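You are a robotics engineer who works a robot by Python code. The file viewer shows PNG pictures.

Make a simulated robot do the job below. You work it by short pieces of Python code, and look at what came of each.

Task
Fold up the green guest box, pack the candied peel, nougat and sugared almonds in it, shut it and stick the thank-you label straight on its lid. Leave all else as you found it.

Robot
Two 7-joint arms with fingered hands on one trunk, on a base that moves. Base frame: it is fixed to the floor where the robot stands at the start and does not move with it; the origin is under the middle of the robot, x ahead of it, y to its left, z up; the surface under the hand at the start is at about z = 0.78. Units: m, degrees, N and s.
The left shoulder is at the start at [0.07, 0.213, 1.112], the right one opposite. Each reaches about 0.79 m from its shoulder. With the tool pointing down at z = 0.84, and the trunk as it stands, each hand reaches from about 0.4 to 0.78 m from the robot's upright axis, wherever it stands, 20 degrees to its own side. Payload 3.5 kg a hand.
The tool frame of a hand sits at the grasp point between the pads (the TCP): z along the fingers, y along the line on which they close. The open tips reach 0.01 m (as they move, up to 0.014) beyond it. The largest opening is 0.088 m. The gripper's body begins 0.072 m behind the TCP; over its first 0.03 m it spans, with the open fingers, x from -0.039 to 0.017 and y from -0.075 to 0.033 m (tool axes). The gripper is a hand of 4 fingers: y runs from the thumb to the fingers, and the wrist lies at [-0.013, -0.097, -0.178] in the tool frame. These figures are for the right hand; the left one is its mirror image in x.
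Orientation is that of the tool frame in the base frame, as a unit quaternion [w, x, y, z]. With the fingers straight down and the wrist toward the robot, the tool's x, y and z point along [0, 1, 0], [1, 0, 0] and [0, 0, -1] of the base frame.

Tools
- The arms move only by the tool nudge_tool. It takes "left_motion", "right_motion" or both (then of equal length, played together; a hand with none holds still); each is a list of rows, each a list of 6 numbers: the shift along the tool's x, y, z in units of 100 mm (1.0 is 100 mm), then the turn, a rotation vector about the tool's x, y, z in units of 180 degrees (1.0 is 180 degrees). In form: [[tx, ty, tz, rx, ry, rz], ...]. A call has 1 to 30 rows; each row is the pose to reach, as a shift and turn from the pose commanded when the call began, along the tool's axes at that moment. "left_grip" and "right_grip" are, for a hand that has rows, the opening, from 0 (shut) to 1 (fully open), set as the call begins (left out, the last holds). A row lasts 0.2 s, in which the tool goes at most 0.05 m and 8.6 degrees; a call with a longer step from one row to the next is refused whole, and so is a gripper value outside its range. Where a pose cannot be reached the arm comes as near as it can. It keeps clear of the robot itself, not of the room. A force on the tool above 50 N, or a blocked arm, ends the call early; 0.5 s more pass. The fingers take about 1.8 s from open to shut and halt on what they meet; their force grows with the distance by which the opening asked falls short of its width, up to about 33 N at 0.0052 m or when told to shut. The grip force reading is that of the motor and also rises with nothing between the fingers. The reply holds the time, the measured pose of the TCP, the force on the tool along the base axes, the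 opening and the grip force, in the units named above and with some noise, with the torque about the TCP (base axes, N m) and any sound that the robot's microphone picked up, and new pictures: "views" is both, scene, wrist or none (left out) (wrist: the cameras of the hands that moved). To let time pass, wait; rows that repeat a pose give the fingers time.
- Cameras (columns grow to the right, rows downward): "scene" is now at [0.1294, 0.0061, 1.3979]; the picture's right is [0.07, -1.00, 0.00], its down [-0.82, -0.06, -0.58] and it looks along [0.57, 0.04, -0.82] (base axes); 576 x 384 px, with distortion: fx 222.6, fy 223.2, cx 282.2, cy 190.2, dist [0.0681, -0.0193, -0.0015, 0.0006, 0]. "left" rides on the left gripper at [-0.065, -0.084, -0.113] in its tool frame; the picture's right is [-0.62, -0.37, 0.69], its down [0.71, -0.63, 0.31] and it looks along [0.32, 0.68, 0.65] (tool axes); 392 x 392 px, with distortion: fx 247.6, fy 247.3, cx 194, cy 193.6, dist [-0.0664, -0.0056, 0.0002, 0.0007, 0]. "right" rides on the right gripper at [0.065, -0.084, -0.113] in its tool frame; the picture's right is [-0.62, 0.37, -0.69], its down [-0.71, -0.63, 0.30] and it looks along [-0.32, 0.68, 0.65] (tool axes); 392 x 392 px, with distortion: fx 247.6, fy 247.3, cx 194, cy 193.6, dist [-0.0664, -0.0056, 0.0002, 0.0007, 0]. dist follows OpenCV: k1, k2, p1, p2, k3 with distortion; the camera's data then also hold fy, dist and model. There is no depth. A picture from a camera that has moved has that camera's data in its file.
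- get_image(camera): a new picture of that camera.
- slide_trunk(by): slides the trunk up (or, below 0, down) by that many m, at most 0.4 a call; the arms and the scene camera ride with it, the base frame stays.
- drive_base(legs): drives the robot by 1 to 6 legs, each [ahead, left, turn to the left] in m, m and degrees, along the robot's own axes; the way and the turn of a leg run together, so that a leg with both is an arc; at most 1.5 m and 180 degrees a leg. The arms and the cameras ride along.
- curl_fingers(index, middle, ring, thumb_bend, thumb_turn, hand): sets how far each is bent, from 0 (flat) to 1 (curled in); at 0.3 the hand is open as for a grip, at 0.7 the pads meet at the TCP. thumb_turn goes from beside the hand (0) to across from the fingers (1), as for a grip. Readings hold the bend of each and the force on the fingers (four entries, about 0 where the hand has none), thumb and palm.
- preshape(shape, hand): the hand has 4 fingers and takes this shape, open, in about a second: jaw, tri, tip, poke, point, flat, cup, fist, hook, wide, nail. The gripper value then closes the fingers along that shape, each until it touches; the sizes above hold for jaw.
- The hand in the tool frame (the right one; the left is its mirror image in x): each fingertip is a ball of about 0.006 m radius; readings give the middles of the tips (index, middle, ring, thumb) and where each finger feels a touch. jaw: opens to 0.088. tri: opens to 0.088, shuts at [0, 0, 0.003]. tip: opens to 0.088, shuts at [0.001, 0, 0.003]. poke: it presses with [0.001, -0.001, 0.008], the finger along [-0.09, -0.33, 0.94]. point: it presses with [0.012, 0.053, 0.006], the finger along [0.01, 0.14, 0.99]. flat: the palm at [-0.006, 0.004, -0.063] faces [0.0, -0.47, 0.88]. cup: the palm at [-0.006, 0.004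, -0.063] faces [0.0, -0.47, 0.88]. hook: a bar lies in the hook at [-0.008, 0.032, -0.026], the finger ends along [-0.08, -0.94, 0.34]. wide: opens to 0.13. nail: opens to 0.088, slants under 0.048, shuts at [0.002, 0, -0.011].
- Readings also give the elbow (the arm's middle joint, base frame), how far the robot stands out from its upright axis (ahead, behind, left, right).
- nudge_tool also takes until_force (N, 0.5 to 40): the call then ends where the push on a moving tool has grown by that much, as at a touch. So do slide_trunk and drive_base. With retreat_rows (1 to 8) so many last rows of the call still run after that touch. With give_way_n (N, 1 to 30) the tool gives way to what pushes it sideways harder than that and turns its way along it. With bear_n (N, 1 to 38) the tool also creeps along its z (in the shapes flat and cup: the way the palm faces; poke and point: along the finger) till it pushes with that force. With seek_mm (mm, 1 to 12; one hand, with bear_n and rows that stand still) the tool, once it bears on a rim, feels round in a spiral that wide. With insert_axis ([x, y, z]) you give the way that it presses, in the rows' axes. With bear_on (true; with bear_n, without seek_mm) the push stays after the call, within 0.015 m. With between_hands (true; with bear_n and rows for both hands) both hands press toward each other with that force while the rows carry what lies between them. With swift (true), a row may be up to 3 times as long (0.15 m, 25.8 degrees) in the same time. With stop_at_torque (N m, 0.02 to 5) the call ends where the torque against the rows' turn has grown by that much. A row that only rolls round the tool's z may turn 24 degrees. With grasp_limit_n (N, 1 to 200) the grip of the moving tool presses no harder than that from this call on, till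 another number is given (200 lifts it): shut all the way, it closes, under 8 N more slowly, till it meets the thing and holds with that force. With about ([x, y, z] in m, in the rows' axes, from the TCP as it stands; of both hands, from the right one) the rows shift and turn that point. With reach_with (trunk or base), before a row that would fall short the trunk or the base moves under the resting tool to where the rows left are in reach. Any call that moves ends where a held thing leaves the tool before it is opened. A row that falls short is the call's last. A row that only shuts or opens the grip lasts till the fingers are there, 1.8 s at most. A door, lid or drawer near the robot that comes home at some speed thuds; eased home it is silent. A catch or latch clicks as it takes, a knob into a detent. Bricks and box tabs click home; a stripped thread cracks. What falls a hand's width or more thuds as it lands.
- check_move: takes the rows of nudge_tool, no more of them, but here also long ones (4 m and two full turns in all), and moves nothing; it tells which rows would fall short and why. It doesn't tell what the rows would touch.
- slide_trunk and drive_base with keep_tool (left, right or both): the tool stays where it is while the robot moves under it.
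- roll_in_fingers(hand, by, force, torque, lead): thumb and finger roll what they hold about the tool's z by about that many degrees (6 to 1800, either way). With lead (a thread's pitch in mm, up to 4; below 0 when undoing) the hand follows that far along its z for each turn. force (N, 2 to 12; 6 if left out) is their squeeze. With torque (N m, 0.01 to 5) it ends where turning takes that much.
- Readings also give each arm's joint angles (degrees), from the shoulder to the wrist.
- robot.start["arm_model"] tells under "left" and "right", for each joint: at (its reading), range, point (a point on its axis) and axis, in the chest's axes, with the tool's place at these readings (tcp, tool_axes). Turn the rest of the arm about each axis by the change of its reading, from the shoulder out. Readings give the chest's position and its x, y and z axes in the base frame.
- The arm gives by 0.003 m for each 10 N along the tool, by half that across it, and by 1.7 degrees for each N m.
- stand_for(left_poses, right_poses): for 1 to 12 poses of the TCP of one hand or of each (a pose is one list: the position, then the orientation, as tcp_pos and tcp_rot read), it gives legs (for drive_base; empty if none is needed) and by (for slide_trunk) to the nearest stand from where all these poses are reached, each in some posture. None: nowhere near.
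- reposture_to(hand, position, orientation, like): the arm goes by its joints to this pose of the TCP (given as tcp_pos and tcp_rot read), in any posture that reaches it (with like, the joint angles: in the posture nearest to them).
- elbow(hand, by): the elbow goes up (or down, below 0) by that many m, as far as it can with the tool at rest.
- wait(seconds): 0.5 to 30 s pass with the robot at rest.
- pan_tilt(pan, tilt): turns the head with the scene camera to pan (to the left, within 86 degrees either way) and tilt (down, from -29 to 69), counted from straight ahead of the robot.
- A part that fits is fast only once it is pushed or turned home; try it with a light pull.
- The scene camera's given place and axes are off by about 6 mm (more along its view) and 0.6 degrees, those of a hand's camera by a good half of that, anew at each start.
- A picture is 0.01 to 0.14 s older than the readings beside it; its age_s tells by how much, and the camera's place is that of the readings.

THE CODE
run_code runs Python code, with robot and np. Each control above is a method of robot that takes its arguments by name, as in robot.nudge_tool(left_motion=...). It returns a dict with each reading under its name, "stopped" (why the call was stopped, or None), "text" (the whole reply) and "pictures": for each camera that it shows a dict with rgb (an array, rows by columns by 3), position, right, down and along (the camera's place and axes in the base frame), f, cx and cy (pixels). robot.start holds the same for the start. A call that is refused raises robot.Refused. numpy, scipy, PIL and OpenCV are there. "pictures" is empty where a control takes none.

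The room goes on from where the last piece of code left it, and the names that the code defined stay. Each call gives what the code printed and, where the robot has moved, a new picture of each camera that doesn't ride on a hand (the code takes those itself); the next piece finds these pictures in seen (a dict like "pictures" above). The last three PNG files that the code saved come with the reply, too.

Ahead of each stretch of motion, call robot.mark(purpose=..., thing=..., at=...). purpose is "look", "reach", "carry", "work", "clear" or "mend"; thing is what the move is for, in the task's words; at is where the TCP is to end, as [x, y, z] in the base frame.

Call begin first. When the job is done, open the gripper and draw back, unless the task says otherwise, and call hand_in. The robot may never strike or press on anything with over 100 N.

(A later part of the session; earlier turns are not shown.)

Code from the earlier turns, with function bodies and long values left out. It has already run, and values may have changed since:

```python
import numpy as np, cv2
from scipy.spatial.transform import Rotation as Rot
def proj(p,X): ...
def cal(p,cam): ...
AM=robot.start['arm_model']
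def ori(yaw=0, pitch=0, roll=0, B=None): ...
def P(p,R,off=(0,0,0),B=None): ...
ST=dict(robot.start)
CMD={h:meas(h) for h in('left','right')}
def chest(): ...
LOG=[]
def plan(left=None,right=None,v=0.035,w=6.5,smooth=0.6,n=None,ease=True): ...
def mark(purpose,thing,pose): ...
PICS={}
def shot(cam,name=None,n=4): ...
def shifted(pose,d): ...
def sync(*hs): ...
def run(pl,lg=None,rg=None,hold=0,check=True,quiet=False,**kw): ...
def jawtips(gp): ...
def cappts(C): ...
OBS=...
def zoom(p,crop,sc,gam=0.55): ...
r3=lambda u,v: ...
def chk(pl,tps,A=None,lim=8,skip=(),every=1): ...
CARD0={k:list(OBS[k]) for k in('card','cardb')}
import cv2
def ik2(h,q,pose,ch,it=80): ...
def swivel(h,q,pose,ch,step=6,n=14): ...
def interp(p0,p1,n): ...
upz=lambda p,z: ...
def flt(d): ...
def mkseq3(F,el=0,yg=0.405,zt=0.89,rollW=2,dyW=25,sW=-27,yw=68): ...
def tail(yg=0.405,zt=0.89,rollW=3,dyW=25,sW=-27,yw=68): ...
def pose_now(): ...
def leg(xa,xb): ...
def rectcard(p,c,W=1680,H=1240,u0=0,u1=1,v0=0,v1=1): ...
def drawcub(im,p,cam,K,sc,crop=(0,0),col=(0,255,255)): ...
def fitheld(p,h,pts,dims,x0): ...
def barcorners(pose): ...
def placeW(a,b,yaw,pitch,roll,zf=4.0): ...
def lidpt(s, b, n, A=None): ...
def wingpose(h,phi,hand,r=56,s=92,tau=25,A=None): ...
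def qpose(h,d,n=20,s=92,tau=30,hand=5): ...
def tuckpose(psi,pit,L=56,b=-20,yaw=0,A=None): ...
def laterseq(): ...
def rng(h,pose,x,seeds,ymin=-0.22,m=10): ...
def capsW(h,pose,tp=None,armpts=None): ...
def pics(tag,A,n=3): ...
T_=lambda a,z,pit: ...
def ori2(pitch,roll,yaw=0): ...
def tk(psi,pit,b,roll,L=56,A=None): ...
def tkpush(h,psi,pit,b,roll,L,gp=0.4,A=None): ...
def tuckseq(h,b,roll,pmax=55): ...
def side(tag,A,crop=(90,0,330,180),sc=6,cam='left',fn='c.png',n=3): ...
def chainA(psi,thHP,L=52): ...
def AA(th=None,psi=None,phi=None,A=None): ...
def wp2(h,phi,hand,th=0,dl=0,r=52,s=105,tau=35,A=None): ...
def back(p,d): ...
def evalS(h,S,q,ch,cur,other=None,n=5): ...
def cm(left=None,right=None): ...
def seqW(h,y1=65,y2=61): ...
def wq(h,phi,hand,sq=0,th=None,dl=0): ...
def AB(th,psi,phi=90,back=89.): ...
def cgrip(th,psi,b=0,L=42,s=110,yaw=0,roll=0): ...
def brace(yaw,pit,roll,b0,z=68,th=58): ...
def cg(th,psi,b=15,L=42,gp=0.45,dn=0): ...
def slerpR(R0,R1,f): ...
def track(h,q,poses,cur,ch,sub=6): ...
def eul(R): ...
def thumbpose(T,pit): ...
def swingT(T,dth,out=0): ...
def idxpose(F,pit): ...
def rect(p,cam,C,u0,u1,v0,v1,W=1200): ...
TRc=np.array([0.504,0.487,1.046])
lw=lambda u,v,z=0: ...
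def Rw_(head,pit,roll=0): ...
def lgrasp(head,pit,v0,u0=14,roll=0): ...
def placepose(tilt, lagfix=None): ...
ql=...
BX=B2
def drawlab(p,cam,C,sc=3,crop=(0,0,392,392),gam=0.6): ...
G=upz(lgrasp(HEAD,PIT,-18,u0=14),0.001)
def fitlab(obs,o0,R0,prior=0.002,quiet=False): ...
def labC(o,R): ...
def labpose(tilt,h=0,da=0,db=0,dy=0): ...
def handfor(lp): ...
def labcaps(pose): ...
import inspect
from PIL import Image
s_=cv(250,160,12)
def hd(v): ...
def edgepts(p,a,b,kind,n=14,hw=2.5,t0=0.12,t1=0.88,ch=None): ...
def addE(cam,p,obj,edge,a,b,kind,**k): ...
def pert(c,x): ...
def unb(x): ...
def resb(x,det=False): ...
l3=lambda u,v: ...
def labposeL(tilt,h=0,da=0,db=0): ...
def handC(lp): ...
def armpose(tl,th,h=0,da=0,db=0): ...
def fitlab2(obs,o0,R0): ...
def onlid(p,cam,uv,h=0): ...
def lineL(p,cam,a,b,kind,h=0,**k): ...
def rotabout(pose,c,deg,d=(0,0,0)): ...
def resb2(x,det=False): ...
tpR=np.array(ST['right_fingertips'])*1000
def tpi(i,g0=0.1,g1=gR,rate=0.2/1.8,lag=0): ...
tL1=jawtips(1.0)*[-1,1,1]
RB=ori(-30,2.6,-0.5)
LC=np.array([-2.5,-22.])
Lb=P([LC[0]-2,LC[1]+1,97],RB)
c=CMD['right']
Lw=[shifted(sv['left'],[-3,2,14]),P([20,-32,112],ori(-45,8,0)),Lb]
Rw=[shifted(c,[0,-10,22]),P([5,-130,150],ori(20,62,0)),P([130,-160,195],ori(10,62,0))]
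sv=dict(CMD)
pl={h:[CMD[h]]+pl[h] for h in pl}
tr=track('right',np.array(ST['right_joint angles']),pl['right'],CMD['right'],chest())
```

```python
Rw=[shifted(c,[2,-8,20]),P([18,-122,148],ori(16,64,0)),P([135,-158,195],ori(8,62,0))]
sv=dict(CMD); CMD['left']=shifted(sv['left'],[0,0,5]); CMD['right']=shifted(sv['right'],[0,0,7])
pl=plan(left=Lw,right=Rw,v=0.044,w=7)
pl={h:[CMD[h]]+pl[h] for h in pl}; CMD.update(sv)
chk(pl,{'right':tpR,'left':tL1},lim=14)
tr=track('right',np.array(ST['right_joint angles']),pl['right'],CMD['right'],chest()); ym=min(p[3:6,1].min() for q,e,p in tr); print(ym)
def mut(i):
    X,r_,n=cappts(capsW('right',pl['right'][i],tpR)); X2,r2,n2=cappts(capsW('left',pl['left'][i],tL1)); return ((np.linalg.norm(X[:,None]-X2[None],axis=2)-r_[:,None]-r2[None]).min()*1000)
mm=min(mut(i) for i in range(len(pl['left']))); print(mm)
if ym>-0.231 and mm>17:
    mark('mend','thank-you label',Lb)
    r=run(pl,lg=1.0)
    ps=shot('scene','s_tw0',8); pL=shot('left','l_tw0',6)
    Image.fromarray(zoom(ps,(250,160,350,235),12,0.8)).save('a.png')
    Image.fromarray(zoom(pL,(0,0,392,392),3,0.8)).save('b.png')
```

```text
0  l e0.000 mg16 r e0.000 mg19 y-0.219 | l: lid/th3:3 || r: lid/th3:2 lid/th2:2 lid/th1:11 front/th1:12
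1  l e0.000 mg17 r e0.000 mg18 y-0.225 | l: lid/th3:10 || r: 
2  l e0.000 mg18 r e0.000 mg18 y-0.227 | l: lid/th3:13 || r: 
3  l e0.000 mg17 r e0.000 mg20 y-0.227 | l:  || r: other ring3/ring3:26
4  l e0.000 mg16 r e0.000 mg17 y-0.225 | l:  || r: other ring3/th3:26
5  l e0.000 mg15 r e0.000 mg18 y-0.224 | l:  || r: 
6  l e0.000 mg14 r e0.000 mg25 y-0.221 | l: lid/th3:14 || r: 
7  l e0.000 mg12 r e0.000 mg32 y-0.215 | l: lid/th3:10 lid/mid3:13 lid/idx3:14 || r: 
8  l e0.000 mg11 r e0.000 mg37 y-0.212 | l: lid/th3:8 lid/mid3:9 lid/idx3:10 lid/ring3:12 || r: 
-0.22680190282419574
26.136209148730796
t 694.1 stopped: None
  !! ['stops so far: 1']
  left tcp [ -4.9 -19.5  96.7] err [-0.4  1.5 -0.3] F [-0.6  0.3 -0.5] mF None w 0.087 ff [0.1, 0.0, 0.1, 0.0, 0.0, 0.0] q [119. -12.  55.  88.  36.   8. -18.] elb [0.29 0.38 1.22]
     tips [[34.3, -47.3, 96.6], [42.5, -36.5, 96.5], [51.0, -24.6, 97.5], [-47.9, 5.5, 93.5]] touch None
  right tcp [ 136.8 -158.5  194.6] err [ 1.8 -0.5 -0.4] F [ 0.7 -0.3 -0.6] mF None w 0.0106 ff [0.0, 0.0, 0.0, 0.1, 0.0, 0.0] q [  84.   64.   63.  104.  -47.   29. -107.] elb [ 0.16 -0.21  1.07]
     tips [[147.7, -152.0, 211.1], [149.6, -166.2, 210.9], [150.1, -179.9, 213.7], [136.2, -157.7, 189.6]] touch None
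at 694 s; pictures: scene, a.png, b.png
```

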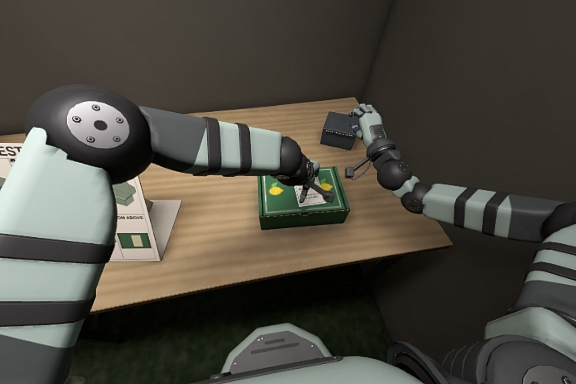

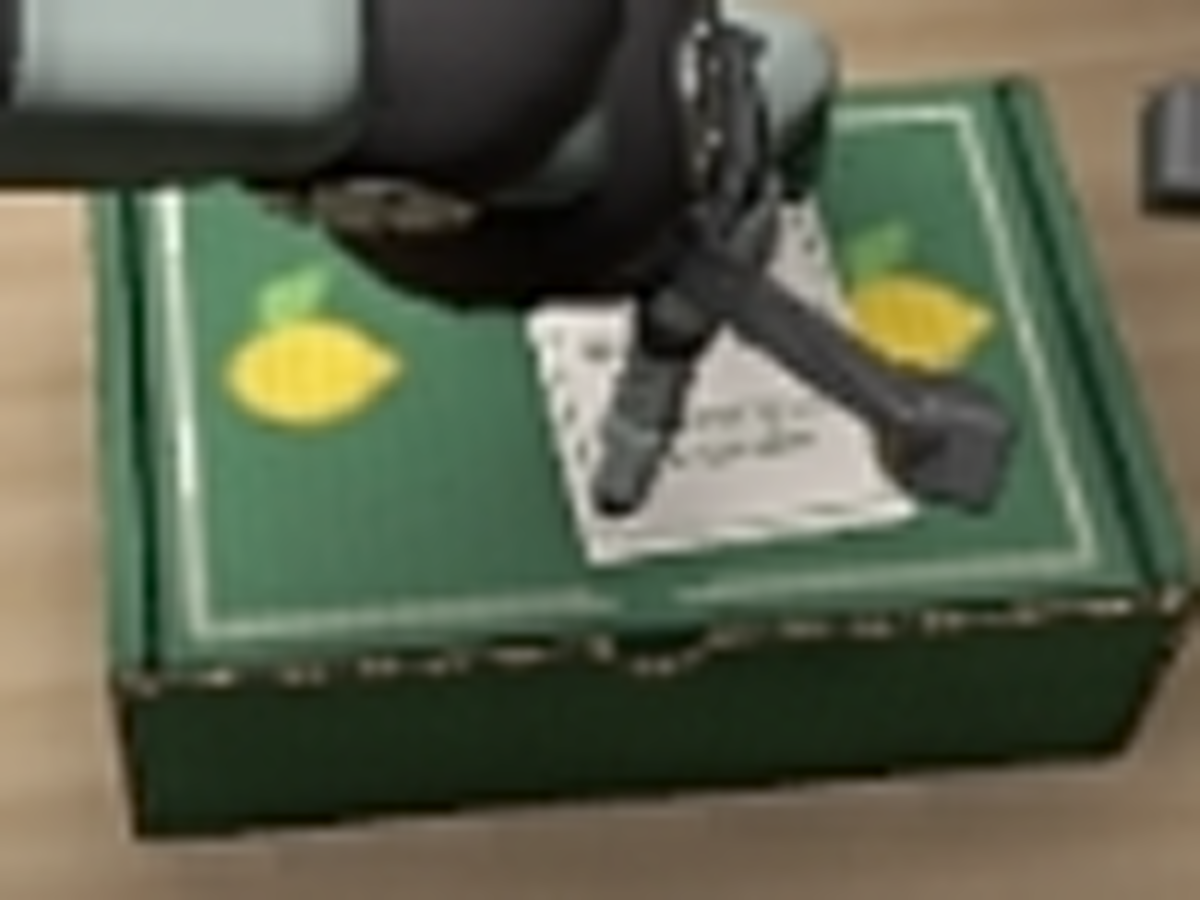

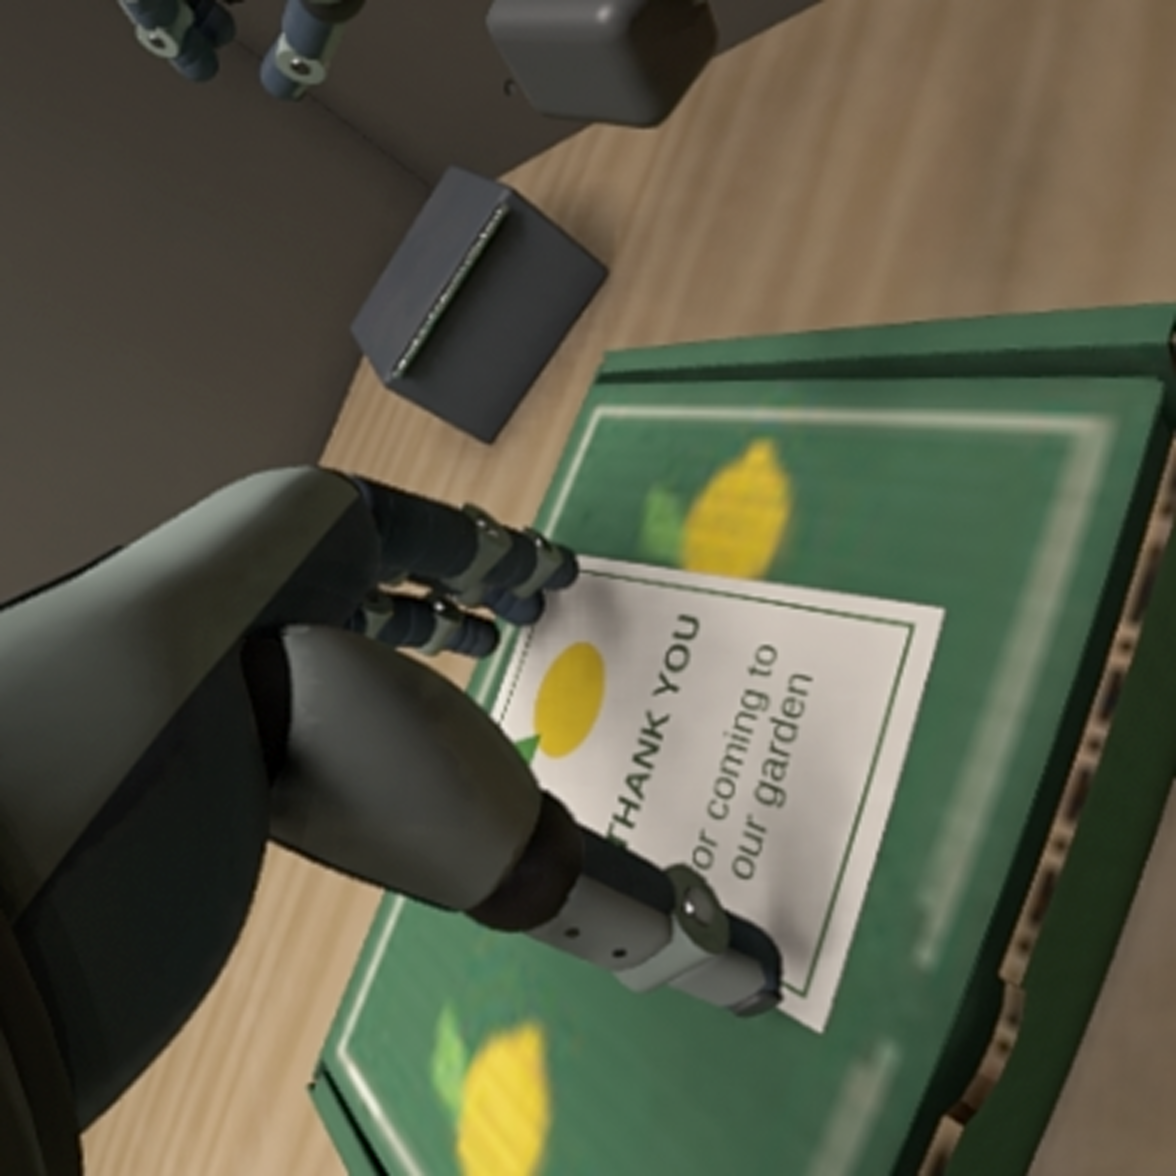

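```python
c=CMD['left']
r=run({'left':[shifted(c,[0.5,-1,-5]),shifted(c,[1,-2,-9])]},quiet=True)
r=run({'left':[CMD['left']]*5},bear_n=4)
print(ST['left_fingertips'],ST.get('left_touch'))
```

```text
t 696.3 stopped: None
  !! ['stops so far: 1']
  left tcp [ -2.4 -22.8  88. ] err [-0.2  0.   1.2] F [-1.4  0.1  4.1] mF [-1.03  0.4   3.35] w 0.0865 ff [0.0, 3.2, 0.0, 0.0, 0.8, 0.0] q [117. -12.  54.  87.  35.   9. -19.] elb [0.29 0.38 1.22]
     tips [[36.7, -50.7, 88.2], [46.3, -38.7, 87.3], [53.5, -28.1, 89.0], [-45.3, 2.2, 84.4]] touch [None, [48.5, -39.6, 81.4], None, [-46.2, 2.1, 79.0]]
[[-0.0045, 0.0478, 0.0023], [0.0107, 0.05, 0.0032], [0.0235, 0.051, 0.0014], [0.0001, -0.0498, 0.001]] [None, [0.0111, 0.0521, 0.0092], None, [-0.0004, -0.0508, 0.0064]]
at 696 s; pictures: scene
```

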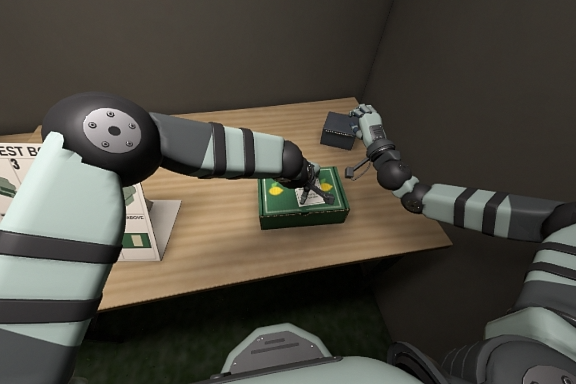

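```python
c=CMD['left']; c1=(c[0],c[1]@Rot.from_euler('x',0,degrees=True).as_matrix())
# raise the finger side by 0.4 degrees
for sg in(1,-1):
    Rt=c[1]@Rot.from_euler('x',0.4*sg,degrees=True).as_matrix()
    if Rt[2,1]>c[1][2,1]: c1=(c[0],Rt)
cen=BX.w(np.array([3,-20,80])/1000)
rows=[c1]+[rotabout(c1,cen,-4.3*f,(0,2*f,0)) for f in(.3,.7,1,1)]
mark('mend','thank-you label',rows[-1])
r=run({'left':rows},bear_n=4); print(ST['left_ft_torque'])
ps=shot('scene','s_tw1',8); pL=shot('left','l_tw1',6)
Image.fromarray(zoom(ps,(250,160,350,235),12,0.8)).save('a.png')
Image.fromarray(zoom(pL,(0,0,392,392),3,0.8)).save('b.png')
```

```text
t 697.8 stopped: None
  !! ['stops so far: 1']
  left tcp [ -2.4 -22.2  86.9] err [-0.2 -0.   1.4] F [-1.2 -0.3  4.5] mF None w 0.0802 ff [0.0, 1.9, 0.0, 0.0, 2.6, 0.1] q [117. -11.  53.  88.  31.   9. -23.] elb [0.3  0.39 1.22]
     tips [[34.8, -52.7, 87.5], [44.6, -43.1, 86.9], [53.1, -31.2, 88.4], [-44.5, 4.5, 82.7]] touch [None, [49.2, -43.2, 81.8], None, [-46.9, 5.9, 77.6]]
[0.06, 0.02, 0.03]
at 700 s; pictures: scene, a.png, b.png
```

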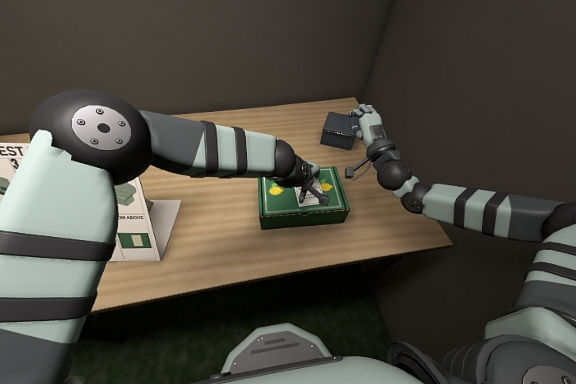

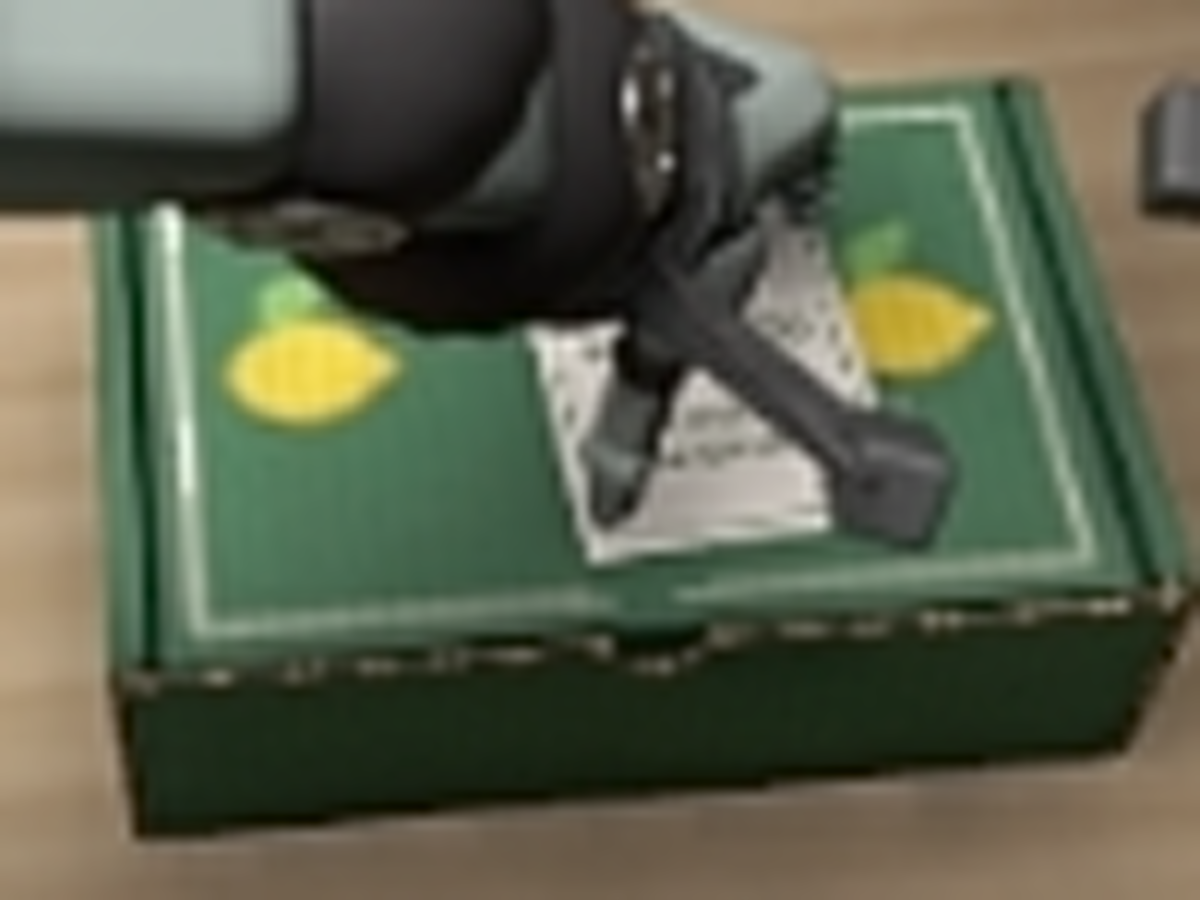

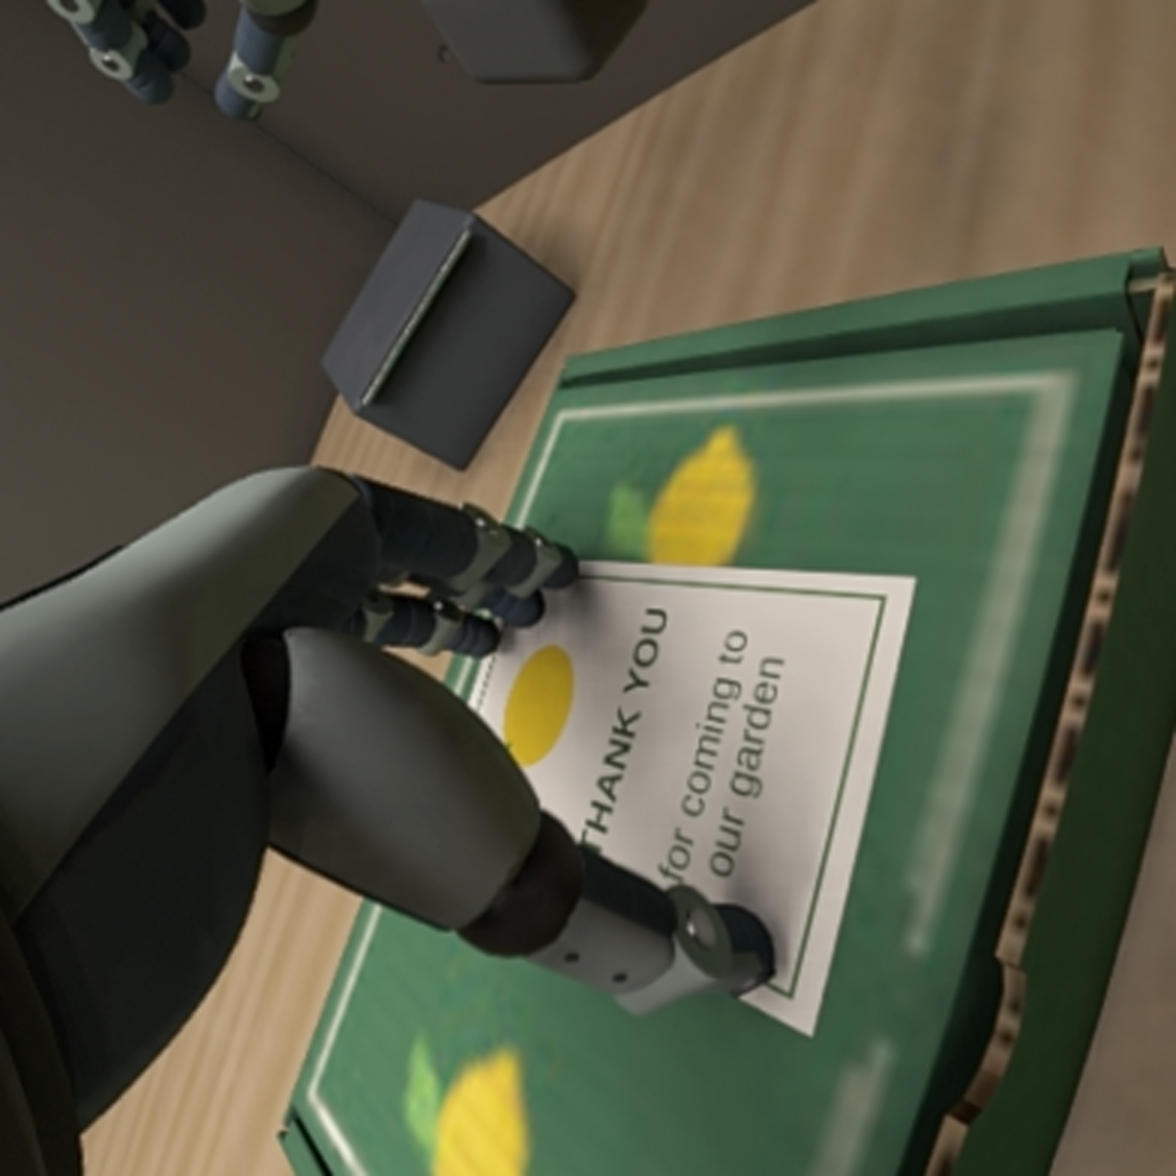

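```python
def rep(p,R_,B_,fR,fB):
    a=lineL(p,'left',*R_,1,h=.5,hw=2); b=lineL(p,'left',*B_,1,h=.5,hw=2); c=lineL(p,'left',*fR,'ridge',hw=4); d=lineL(p,'left',*fB,'ridge',hw=8)
    print('label R',a,'frame R',c,'->',round(((a[1]-c[1])+180)%360-180,2),'| label B',b,'frame B',d,'->',round(b[1]-d[1],2))
rep(PICS['l_tw0'],(r3(590,558),r3(945,608)),(r3(945,608),r3(823,1032)),(r3(600,412),r3(1090,426)),(r3(1090,440),r3(925,950)))
rep(PICS['l_tw1'],(r3(590,561),r3(917,577)),(r3(917,577),r3(812,1036)),(r3(560,415),r3(1050,383)),(r3(1052,395),r3(915,940)))
for n in('s_pin3','s_pin5','s_tw0','s_tw1'):
    p=PICS[n]; print(n,'frame L',lineL(p,'scene',s_(203,635),s_(174,230),'ridge',hw=1.8),'label L',lineL(p,'scene',s_(592,565),s_(532,340),1,h=.5,hw=1.5))
for l in LOG[-8:]: print({k:l[k] for k in l if k in('time_s','left_ft_force','left_ft_torque','left_finger forces','right_ft_force','right_finger forces','left_mean force')})
```

```text
label R (array([-13.2, -60. ,   0.5]), np.float64(-176.0)) frame R (array([ -15.3, -100.4,   -0. ]), np.float64(179.96)) -> 4.04 | label B (array([-56.1, -24.1,   0.5]), np.float64(93.95)) frame B (array([-68.5, -51.1,   0. ]), np.float64(89.86)) -> 4.09
label R (array([-16.7, -61.2,   0.5]), np.float64(-176.06)) frame R (array([ -13.4, -101.4,   -0. ]), np.float64(179.9)) -> 4.04 | label B (array([-54.7, -24.3,   0.5]), np.float64(94.14)) frame B (array([-67. , -50.9,  -0. ]), np.float64(89.96)) -> 4.18
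s_pin3 frame L (array([-12.3, 101.6,   0. ]), np.float64(0.23)) label L (array([-26.8,  14.2,   0.5]), np.float64(4.56))
s_pin5 frame L (array([-12.2, 101.6,   0. ]), np.float64(0.23)) label L (array([-26.8,  14.3,   0.5]), np.float64(4.0))
s_tw0 frame L (array([-12.7, 101.7,  -0. ]), np.float64(0.19)) label L (array([-27.2,  14.2,   0.5]), np.float64(4.35))
s_tw1 frame L (array([-13. , 101.7,  -0. ]), np.float64(0.19)) label L (array([-27.5,  14.3,   0.5]), np.float64(4.23))
{'time_s': 687.9, 'left_ft_force': [-0.7, -0.7, 1.5], 'left_mean force': [-0.3, 0.17, 3.09], 'left_ft_torque': [0.08, 0.05, -0.01], 'left_finger forces': [0.0, 0.1, 0.0, 0.0, 1.9, 0.1], 'right_ft_force': [-0.4, 0.5, 0.6], 'right_finger forces': [0.0, 0.1, 0.0, 0.1, 0.0, 0.0]}
{'time_s': 689.1, 'left_ft_force': [0.9, 0.1, 1.9], 'left_ft_torque': [0.05, 0.04, -0.03], 'left_finger forces': [0.1, 0.0, 0.1, 0.0, 1.7, 0.0], 'right_ft_force': [0.1, 0.3, 0.6], 'right_finger forces': [0.1, 0.0, 0.0, 0.1, 0.0, 0.1]}
{'time_s': 690.7, 'left_ft_force': [0.5, 0.2, 2.3], 'left_ft_torque': [0.13, 0.09, -0.06], 'left_finger forces': [0.0, 0.0, 0.1, 0.1, 2.5, 0.0], 'right_ft_force': [0.8, -0.4, 0.7], 'right_finger forces': [0.0, 0.0, 0.0, 0.1, 0.6, 0.1]}
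{'time_s': 691.7, 'left_ft_force': [0.0, -0.4, 3.0], 'left_ft_torque': [0.11, 0.05, -0.02], 'left_finger forces': [0.1, 0.0, 0.1, 0.0, 2.4, 0.1], 'right_ft_force': [0.0, -0.2, 2.5], 'right_finger forces': [0.0, 0.0, 0.0, 0.0, 2.5, 0.0]}
{'time_s': 694.1, 'left_ft_force': [-0.6, 0.3, -0.5], 'left_ft_torque': [0.01, -0.02, -0.03], 'left_finger forces': [0.1, 0.0, 0.1, 0.0, 0.0, 0.0], 'right_ft_force': [0.7, -0.4, -0.6], 'right_finger forces': [0.0, 0.0, 0.0, 0.1, 0.0, 0.0]}
{'time_s': 694.8, 'left_ft_force': [-0.3, -0.2, 0.0], 'left_ft_torque': [0.0, -0.01, 0.01], 'left_finger forces': [0.0, 0.1, 0.0, 0.1, 0.0, 0.0], 'right_ft_force': [-0.5, 0.2, -1.3], 'right_finger forces': [0.0, 0.1, 0.0, 0.1, 0.0, 0.0]}
{'time_s': 696.3, 'left_ft_force': [-1.4, 0.2, 4.1], 'left_mean force': [-0.99, 0.48, 3.35], 'left_ft_torque': [-0.04, -0.16, 0.0], 'left_finger forces': [0.0, 3.2, 0.0, 0.0, 0.8, 0.0], 'right_ft_force': [-0.7, 0.5, 0.3], 'right_finger forces': [0.0, 0.1, 0.0, 0.0, 0.0, 0.0]}
{'time_s': 697.8, 'left_ft_force': [-1.2, -0.2, 4.5], 'left_ft_torque': [0.06, 0.02, 0.03], 'left_finger forces': [0.0, 1.9, 0.0, 0.0, 2.6, 0.1], 'right_ft_force': [-1.3, 0.5, -0.5], 'right_finger forces': [0.1, 0.0, 0.0, 0.0, 0.0, 0.0]}
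at 700 s; pictures: none, as the robot has not moved
```

```python
mark('work','thank-you label',CMD['left'])
r=run({'left':[CMD['left']]*4},bear_n=10); print(ST['left_ft_torque'],ST['left_bend'])
ps=shot('scene','s_pr1',4); pL=shot('left','l_pr1',4)
Image.fromarray(zoom(pL,(0,0,392,392),3,0.8)).save('b.png')
```

```text
t 701.5 stopped: None
  !! ['stops so far: 1']
  left tcp [ -2.5 -21.7  87.1] err [-0.1  0.2  3.5] F [-0.1  1.1 11.5] mF [-0.59  0.49  9.22] w 0.0785 ff [0.0, 4.8, 0.1, 0.0, 6.9, 0.1] q [117. -11.  53.  88.  31.   9. -23.] elb [0.3  0.39 1.22]
     tips [[34.7, -52.1, 87.8], [44.2, -41.7, 86.9], [52.9, -30.6, 88.7], [-42.1, 5.1, 82.9]] touch [None, [48.0, -41.6, 80.1], None, [-46.7, 6.7, 77.1]]
[0.09, 0.03, 0.0] [0.31, 0.3, 0.29, 0.38, 0.97]
at 703 s; pictures: scene, b.png
```

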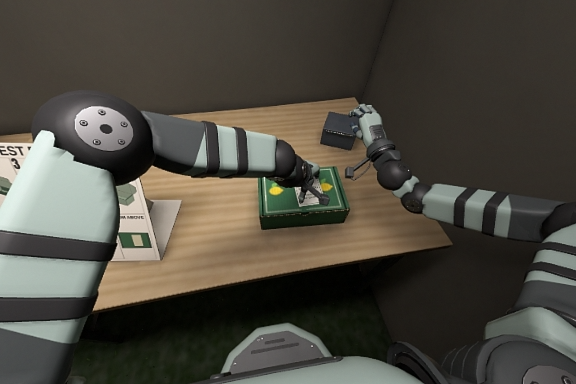

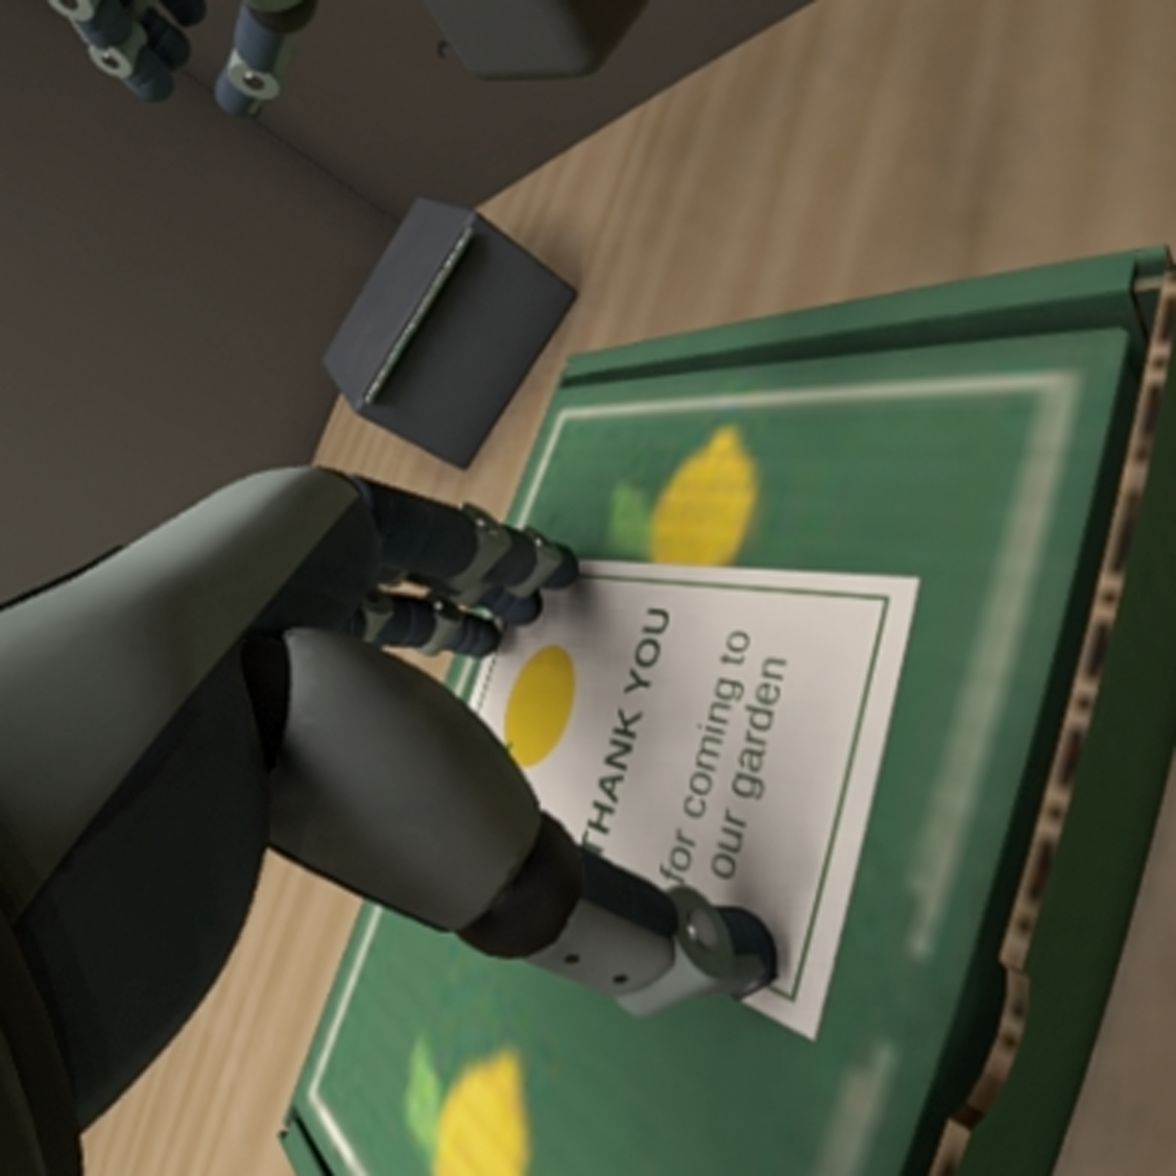

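```python
RD=ori(-35,-4.5,0); MIDL=np.array([10.,50,3.2])
zc=lambda a:85.6+0.038*a
def dab(a,b,dz): return P([a,b,zc(a)+dz],RD,MIDL)
c=CMD['left']; up=shifted(c,[0,0,10])
rows=[up]
mid=interp(up,dab(44,4,9),2); rows+=[shifted(mid[0],[0,0,3]),mid[1]]
rows+=[dab(44,4,1),dab(44,4,-3.3),dab(44,4,-3.3),dab(44,4,6)]
rows+=[dab(22,-9,10),dab(0,-22,8),dab(0,-22,1),dab(0,-22,-3.3),dab(0,-22,-3.3),dab(0,-22,6)]
rows+=[dab(-20,-35,10),dab(-41,-48,8),dab(-41,-48,1),dab(-41,-48,-3.3),dab(-41,-48,-3.3)]
cm(left=rows); chk({'left':rows},{'right':tpR,'left':tL1},lim=4)
for q,e,pts in track('left',np.array(ST['left_joint angles']),rows,CMD['left'],chest())[::3]: print(q.round(),round(e,4))
```

```text
every row is in reach
0  l e0.000 mg12 | l: lid/th3:3
1  l e0.000 mg14 | l: 
2  l e0.000 mg16 | l: 
3  l e0.000 mg16 | l: lid/mid3:1 lid/idx3:2
4  l e0.000 mg16 | l: lid/mid3:-3 lid/idx3:-2 lid/ring3:-0
5  l e0.000 mg16 | l: lid/mid3:-3 lid/idx3:-2 lid/ring3:-0
6  l e0.000 mg16 | l: 
7  l e0.000 mg15 | l: 
8  l e0.000 mg13 | l: 
9  l e0.000 mg13 | l: lid/mid3:0 lid/idx3:1 lid/ring3:3
10  l e0.000 mg13 | l: lid/mid3:-4 lid/idx3:-3 lid/ring3:-1
11  l e0.000 mg13 | l: lid/mid3:-4 lid/idx3:-3 lid/ring3:-1
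12  l e0.000 mg13 | l: 
13  l e0.000 mg11 | l: 
14  l e0.000 mg9 | l: 
15  l e0.000 mg9 | l: lid/mid3:-1 lid/idx3:0 lid/ring3:2
16  l e0.000 mg9 | l: lid/mid3:-5 lid/idx3:-4 lid/ring3:-2
17  l e0.000 mg9 | l: lid/mid3:-5 lid/idx3:-4 lid/ring3:-2
[118. -11.  53.  87.  31.   8. -23.] 0.0
[120.  -7.  51.  88.  32.  -3. -27.] 0.0
[121.  -6.  51.  88.  32.  -3. -27.] 0.0
[122. -10.  55.  94.  35.   2. -20.] 0.0
[122.  -9.  56.  94.  36.   1. -20.] 0.0
[123. -13.  60.  98.  40.   5. -13.] 0.0
at 705 s; pictures: scene
```

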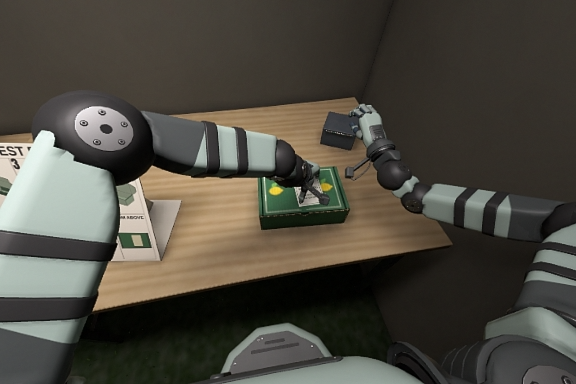

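```python
mark('work','thank-you label',rows[-1])
for seg in (rows[:6],rows[6:12],rows[12:]):
    r=run({'left':seg})
    if r['stopped'] or np.linalg.norm(ST['left_ft_force'])>22: break
ps=shot('scene','s_pr2',4); pL=shot('left','l_pr2',4)
Image.fromarray(zoom(pL,(0,0,392,392),3,0.8)).save('b.png')
```

```text
t 707.0 stopped: None
  !! ['stops so far: 1']
  left tcp [-2.4 25.5 94.7] err [-0.1  1.2  3.6] F [-2.7  0.5  8.4] mF None w 0.0812 ff [0.0, 9.1, 0.0, 0.1, 0.0, 0.1] q [120.  -6.  51.  89.  32.  -2. -27.] elb [0.3  0.41 1.23]
     tips [[33.8, -5.5, 88.9], [42.5, 4.4, 88.1], [52.6, 15.5, 89.5], [-43.6, 53.7, 97.0]] touch [None, [43.9, 4.3, 82.1], None, None]
t 708.7 stopped: None
  !! ['stops so far: 1']
  left tcp [-47.    1.1  91. ] err [-0.6  2.8  1.6] F [-1.3  0.8  7.8] mF None w 0.0812 ff [0.0, 7.3, 0.0, 0.0, 0.1, 0.0] q [122. -10.  55.  95.  35.   2. -19.] elb [0.29 0.39 1.24]
     tips [[-10.7, -29.9, 85.2], [-1.0, -19.8, 84.3], [8.0, -8.8, 85.8], [-88.2, 29.2, 93.3]] touch [None, [1.2, -19.0, 78.4], None, None]
t 710.6 stopped: None
  !! ['stops so far: 1']
  left tcp [-87.3 -26.3  89.9] err [0.1 1.4 2. ] F [-1.   1.7  8.1] mF None w 0.0808 ff [0.0, 8.5, 0.0, 0.0, 0.1, 0.0] q [123. -14.  59.  99.  39.   6. -12.] elb [0.28 0.37 1.24]
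     tips [[-51.0, -57.2, 84.1], [-42.3, -46.5, 83.3], [-32.2, -36.1, 84.7], [-128.5, 1.8, 92.2]] touch [None, [-40.0, -46.1, 77.2], None, None]
at 712 s; pictures: scene, b.png
```

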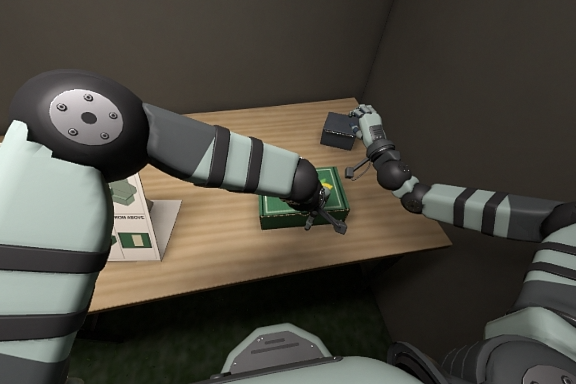

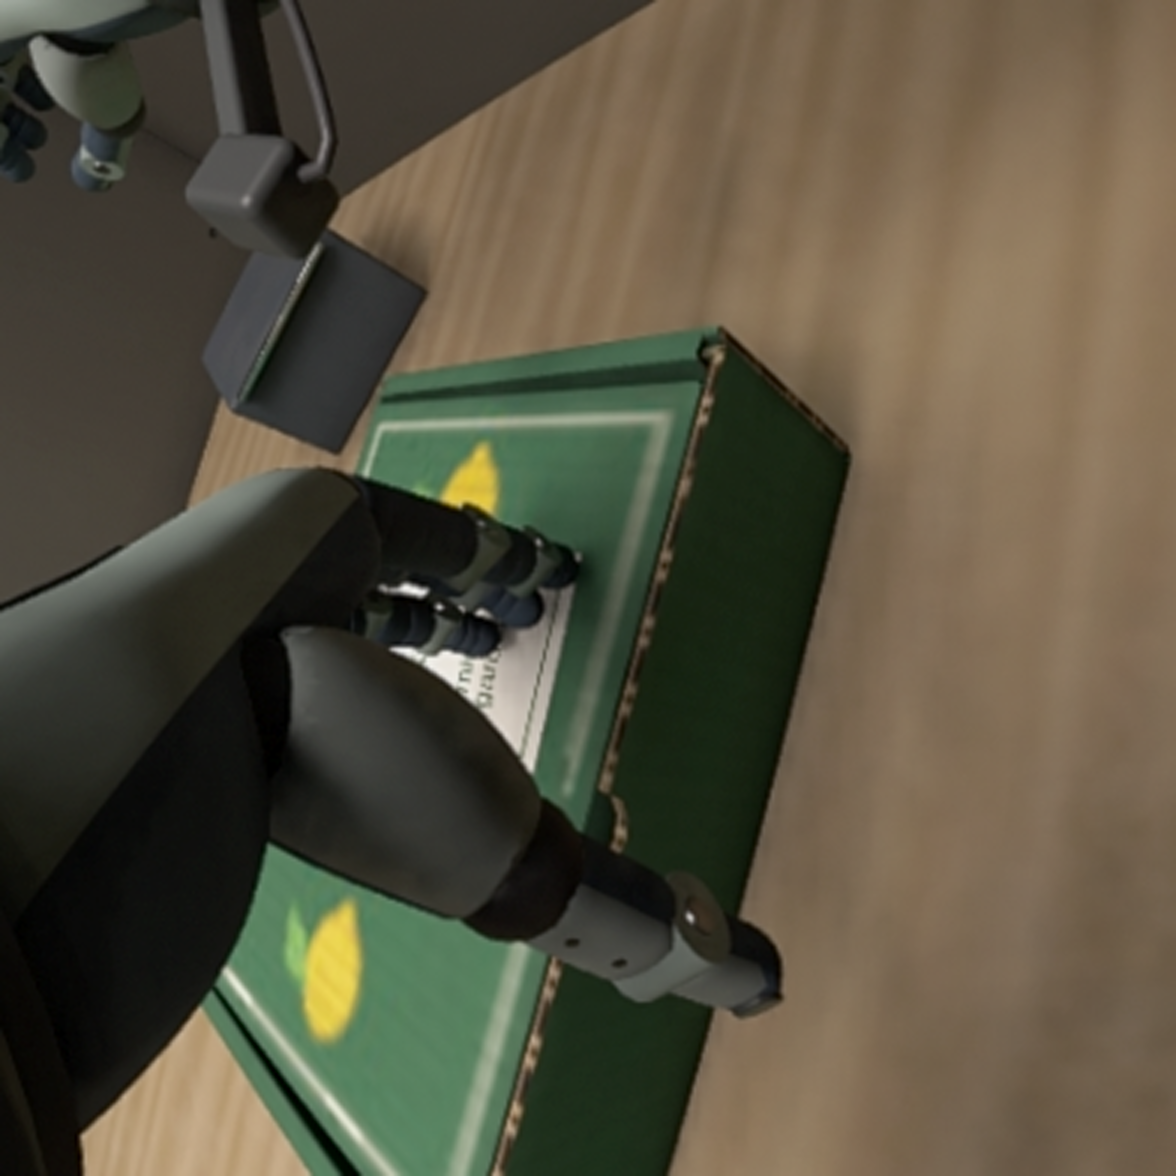

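```python
print(np.round(OBS['card'],3),np.round(CARD0,3),np.round(OBS['plate'],3),np.round(OBS['gusset'],3)); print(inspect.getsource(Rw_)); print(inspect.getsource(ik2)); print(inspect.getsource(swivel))
Cd=np.array(OBS['card'])
```

```text
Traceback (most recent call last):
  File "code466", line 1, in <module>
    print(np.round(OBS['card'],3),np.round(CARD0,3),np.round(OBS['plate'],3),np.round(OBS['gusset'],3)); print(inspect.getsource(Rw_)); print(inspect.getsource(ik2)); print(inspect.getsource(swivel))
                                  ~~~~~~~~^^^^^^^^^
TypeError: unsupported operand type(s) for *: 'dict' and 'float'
at 712 s; pictures: none, as the robot has not moved
```

```python
def drawq(p,cam,Qs,sc=2,crop=(0,0,576,384),gam=0.8,cols=((255,40,40),(40,40,255),(40,200,40))):
    im=zoom(p,crop,sc,gam); c=cal(p,cam)
    for Q,col in zip(Qs,cols):
        Q=np.array(Q); X=np.vstack([np.linspace(Q[i],Q[(i+1)%len(Q)],40) for i in range(len(Q))])
        ok=(X-c['position'])@np.array(c['along'])>0.05
        for u,v in proj(c,X[ok]):
            if abs(u)<2000 and abs(v)<2000: cv2.circle(im,(int(round((u-crop[0]+.5)*sc-.5)),int(round((v-crop[1]+.5)*sc-.5))),1,col,-1)
    return im
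Image.fromarray(drawq(PICS['S0'],'scene',[CARD0['card'],OBS['card']])).save('a.png')
Image.fromarray(drawq(PICS['S1'],'scene',[CARD0['card'],OBS['card']])).save('b.png')
Image.fromarray(drawq(PICS['s_card'],'scene',[CARD0['card'],OBS['card']])).save('c.png')
```

```text
at 712 s; pictures: a.png, b.png, c.png
```

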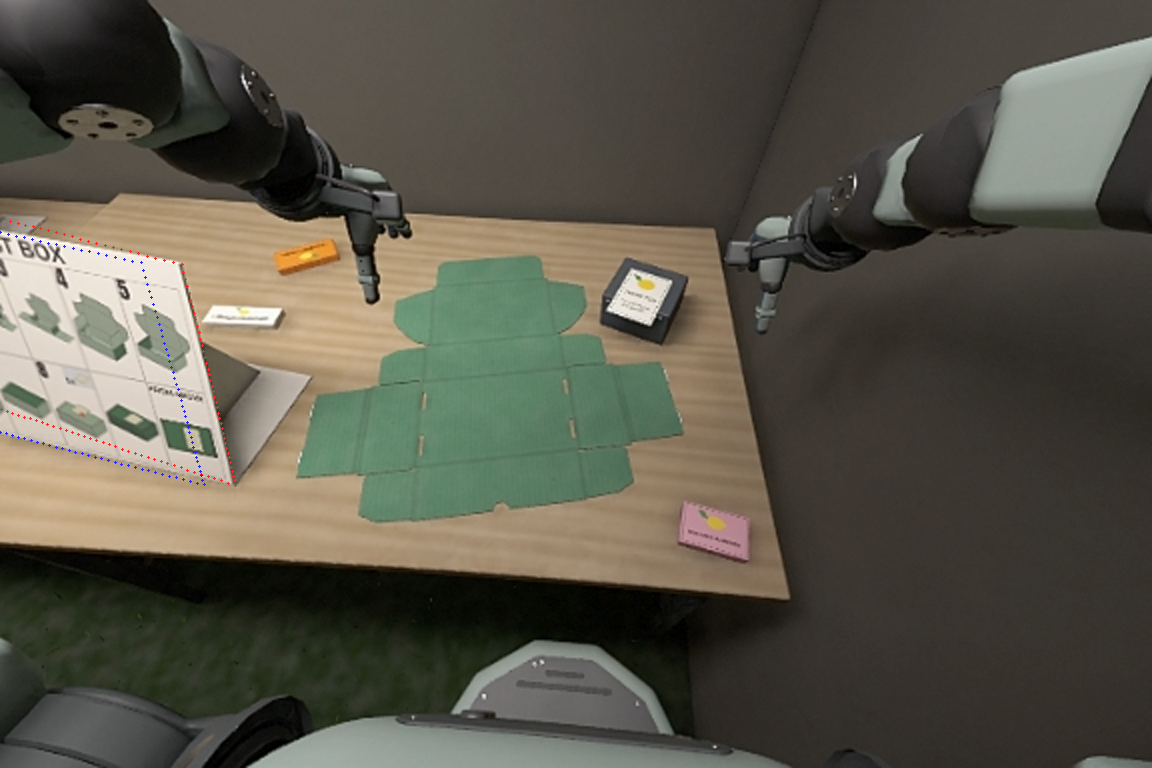

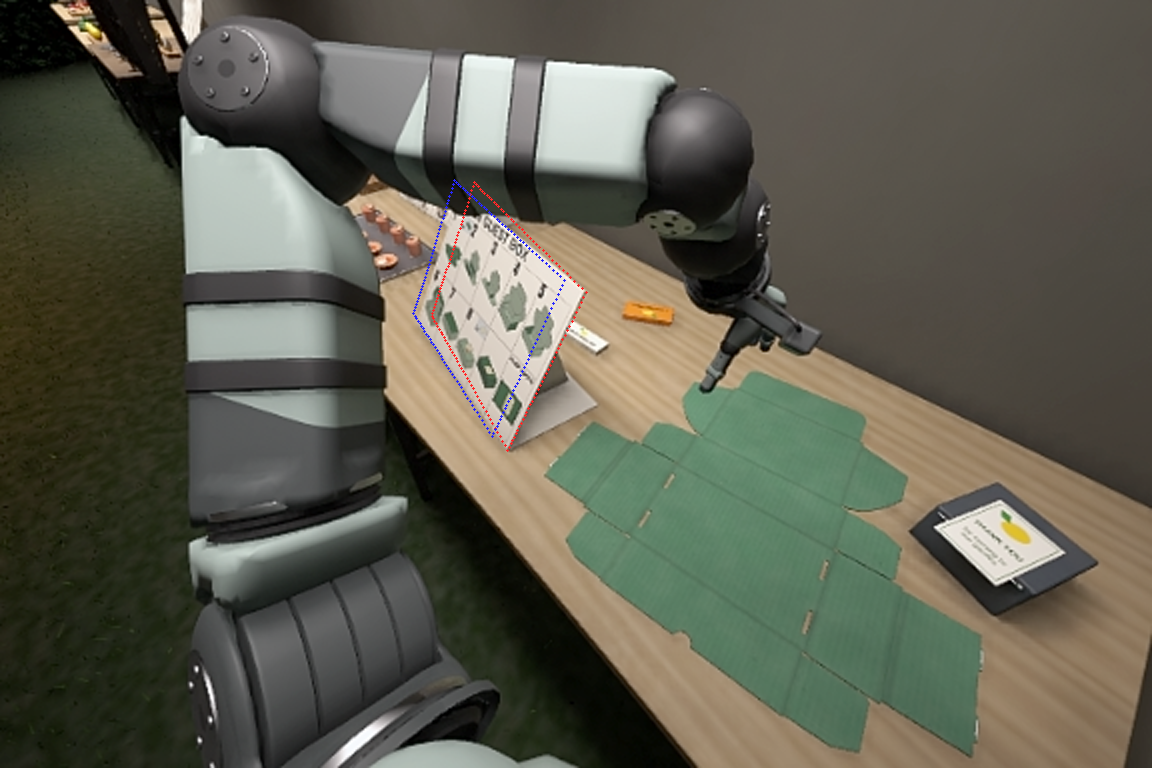

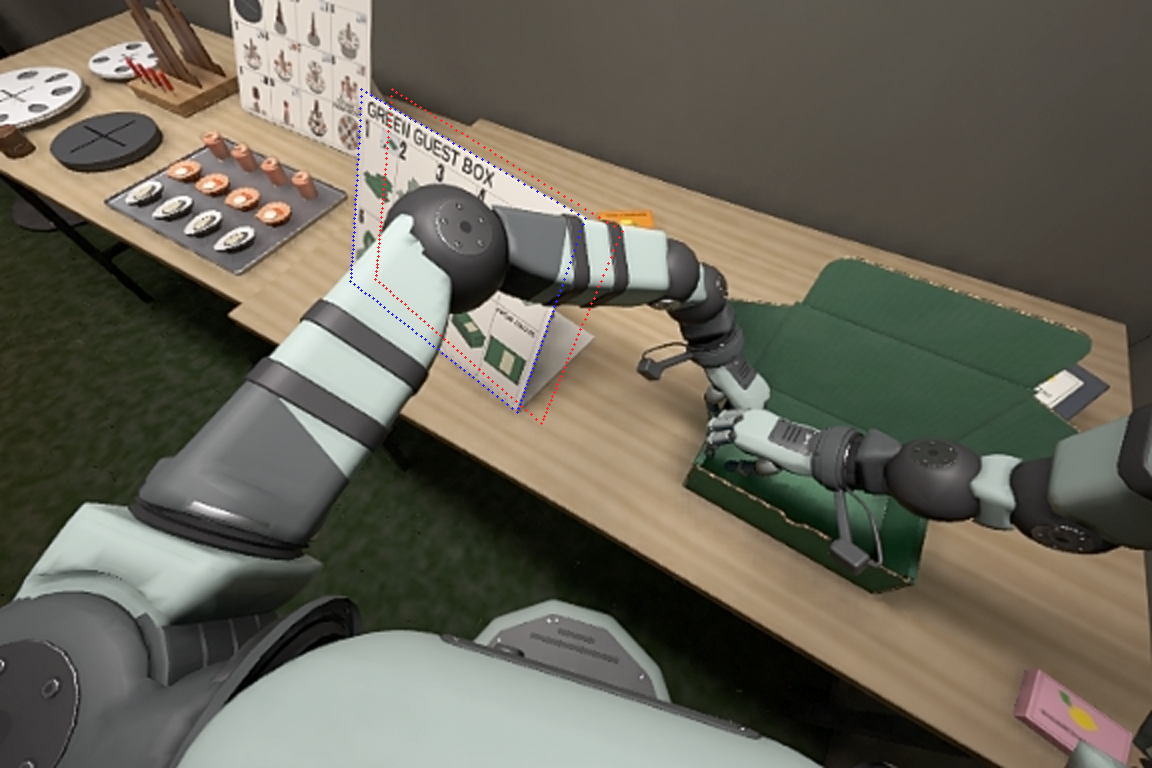

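```python
TRc=Cd[1]; ec=(Cd[2]-Cd[1]); ec/=np.linalg.norm(ec); sc_=Cd[1]-Cd[0]; sc_-=ec*(sc_@ec); sc_/=np.linalg.norm(sc_); nc=np.cross(ec,sc_); nc*=np.sign(nc[0]); print(ec,sc_,nc)
G=TRc+0.04*ec-0.018*sc_
c=CMD['left']; ql=np.array(ST['left_joint angles'])
for pit in(-29,-20,-12,0):
    Rg=Rw_(-10.2,pit); Gp=(G,Rg); pre=(G+0.045*sc_*[1,1,1],Rg)
    W=[upz(c,0.035),(np.array([0.43,0.24,1.02]),Rw_(-28,(pit-4.5)/2)),(np.array([0.51,0.45,1.10]),Rw_(-14,pit)),pre]
    pl=plan(left=W,v=0.042,w=7); rows=pl['left']+[Gp,(G+[0,-0.042,0],Rg)]
    tr=track('left',ql,rows,c,chest()); lo,hi=np.array(AM['left']['range']).T
    print(pit,len(rows),'maxerr',round(max(e for q,e,p in tr),4),'margin',round(min(np.minimum(q-lo,hi-q).min() for q,e,p in tr)),tr[-2][0].round(),tr[-2][2][3].round(2))
    cm(left=rows)
```

```text
Traceback (most recent call last):
  File "code469", line 1, in <module>
    TRc=Cd[1]; ec=(Cd[2]-Cd[1]); ec/=np.linalg.norm(ec); sc_=Cd[1]-Cd[0]; sc_-=ec*(sc_@ec); sc_/=np.linalg.norm(sc_); nc=np.cross(ec,sc_); nc*=np.sign(nc[0]); print(ec,sc_,nc)
        ^^
NameError: name 'Cd' is not defined
at 712 s; pictures: none, as the robot has not moved
```

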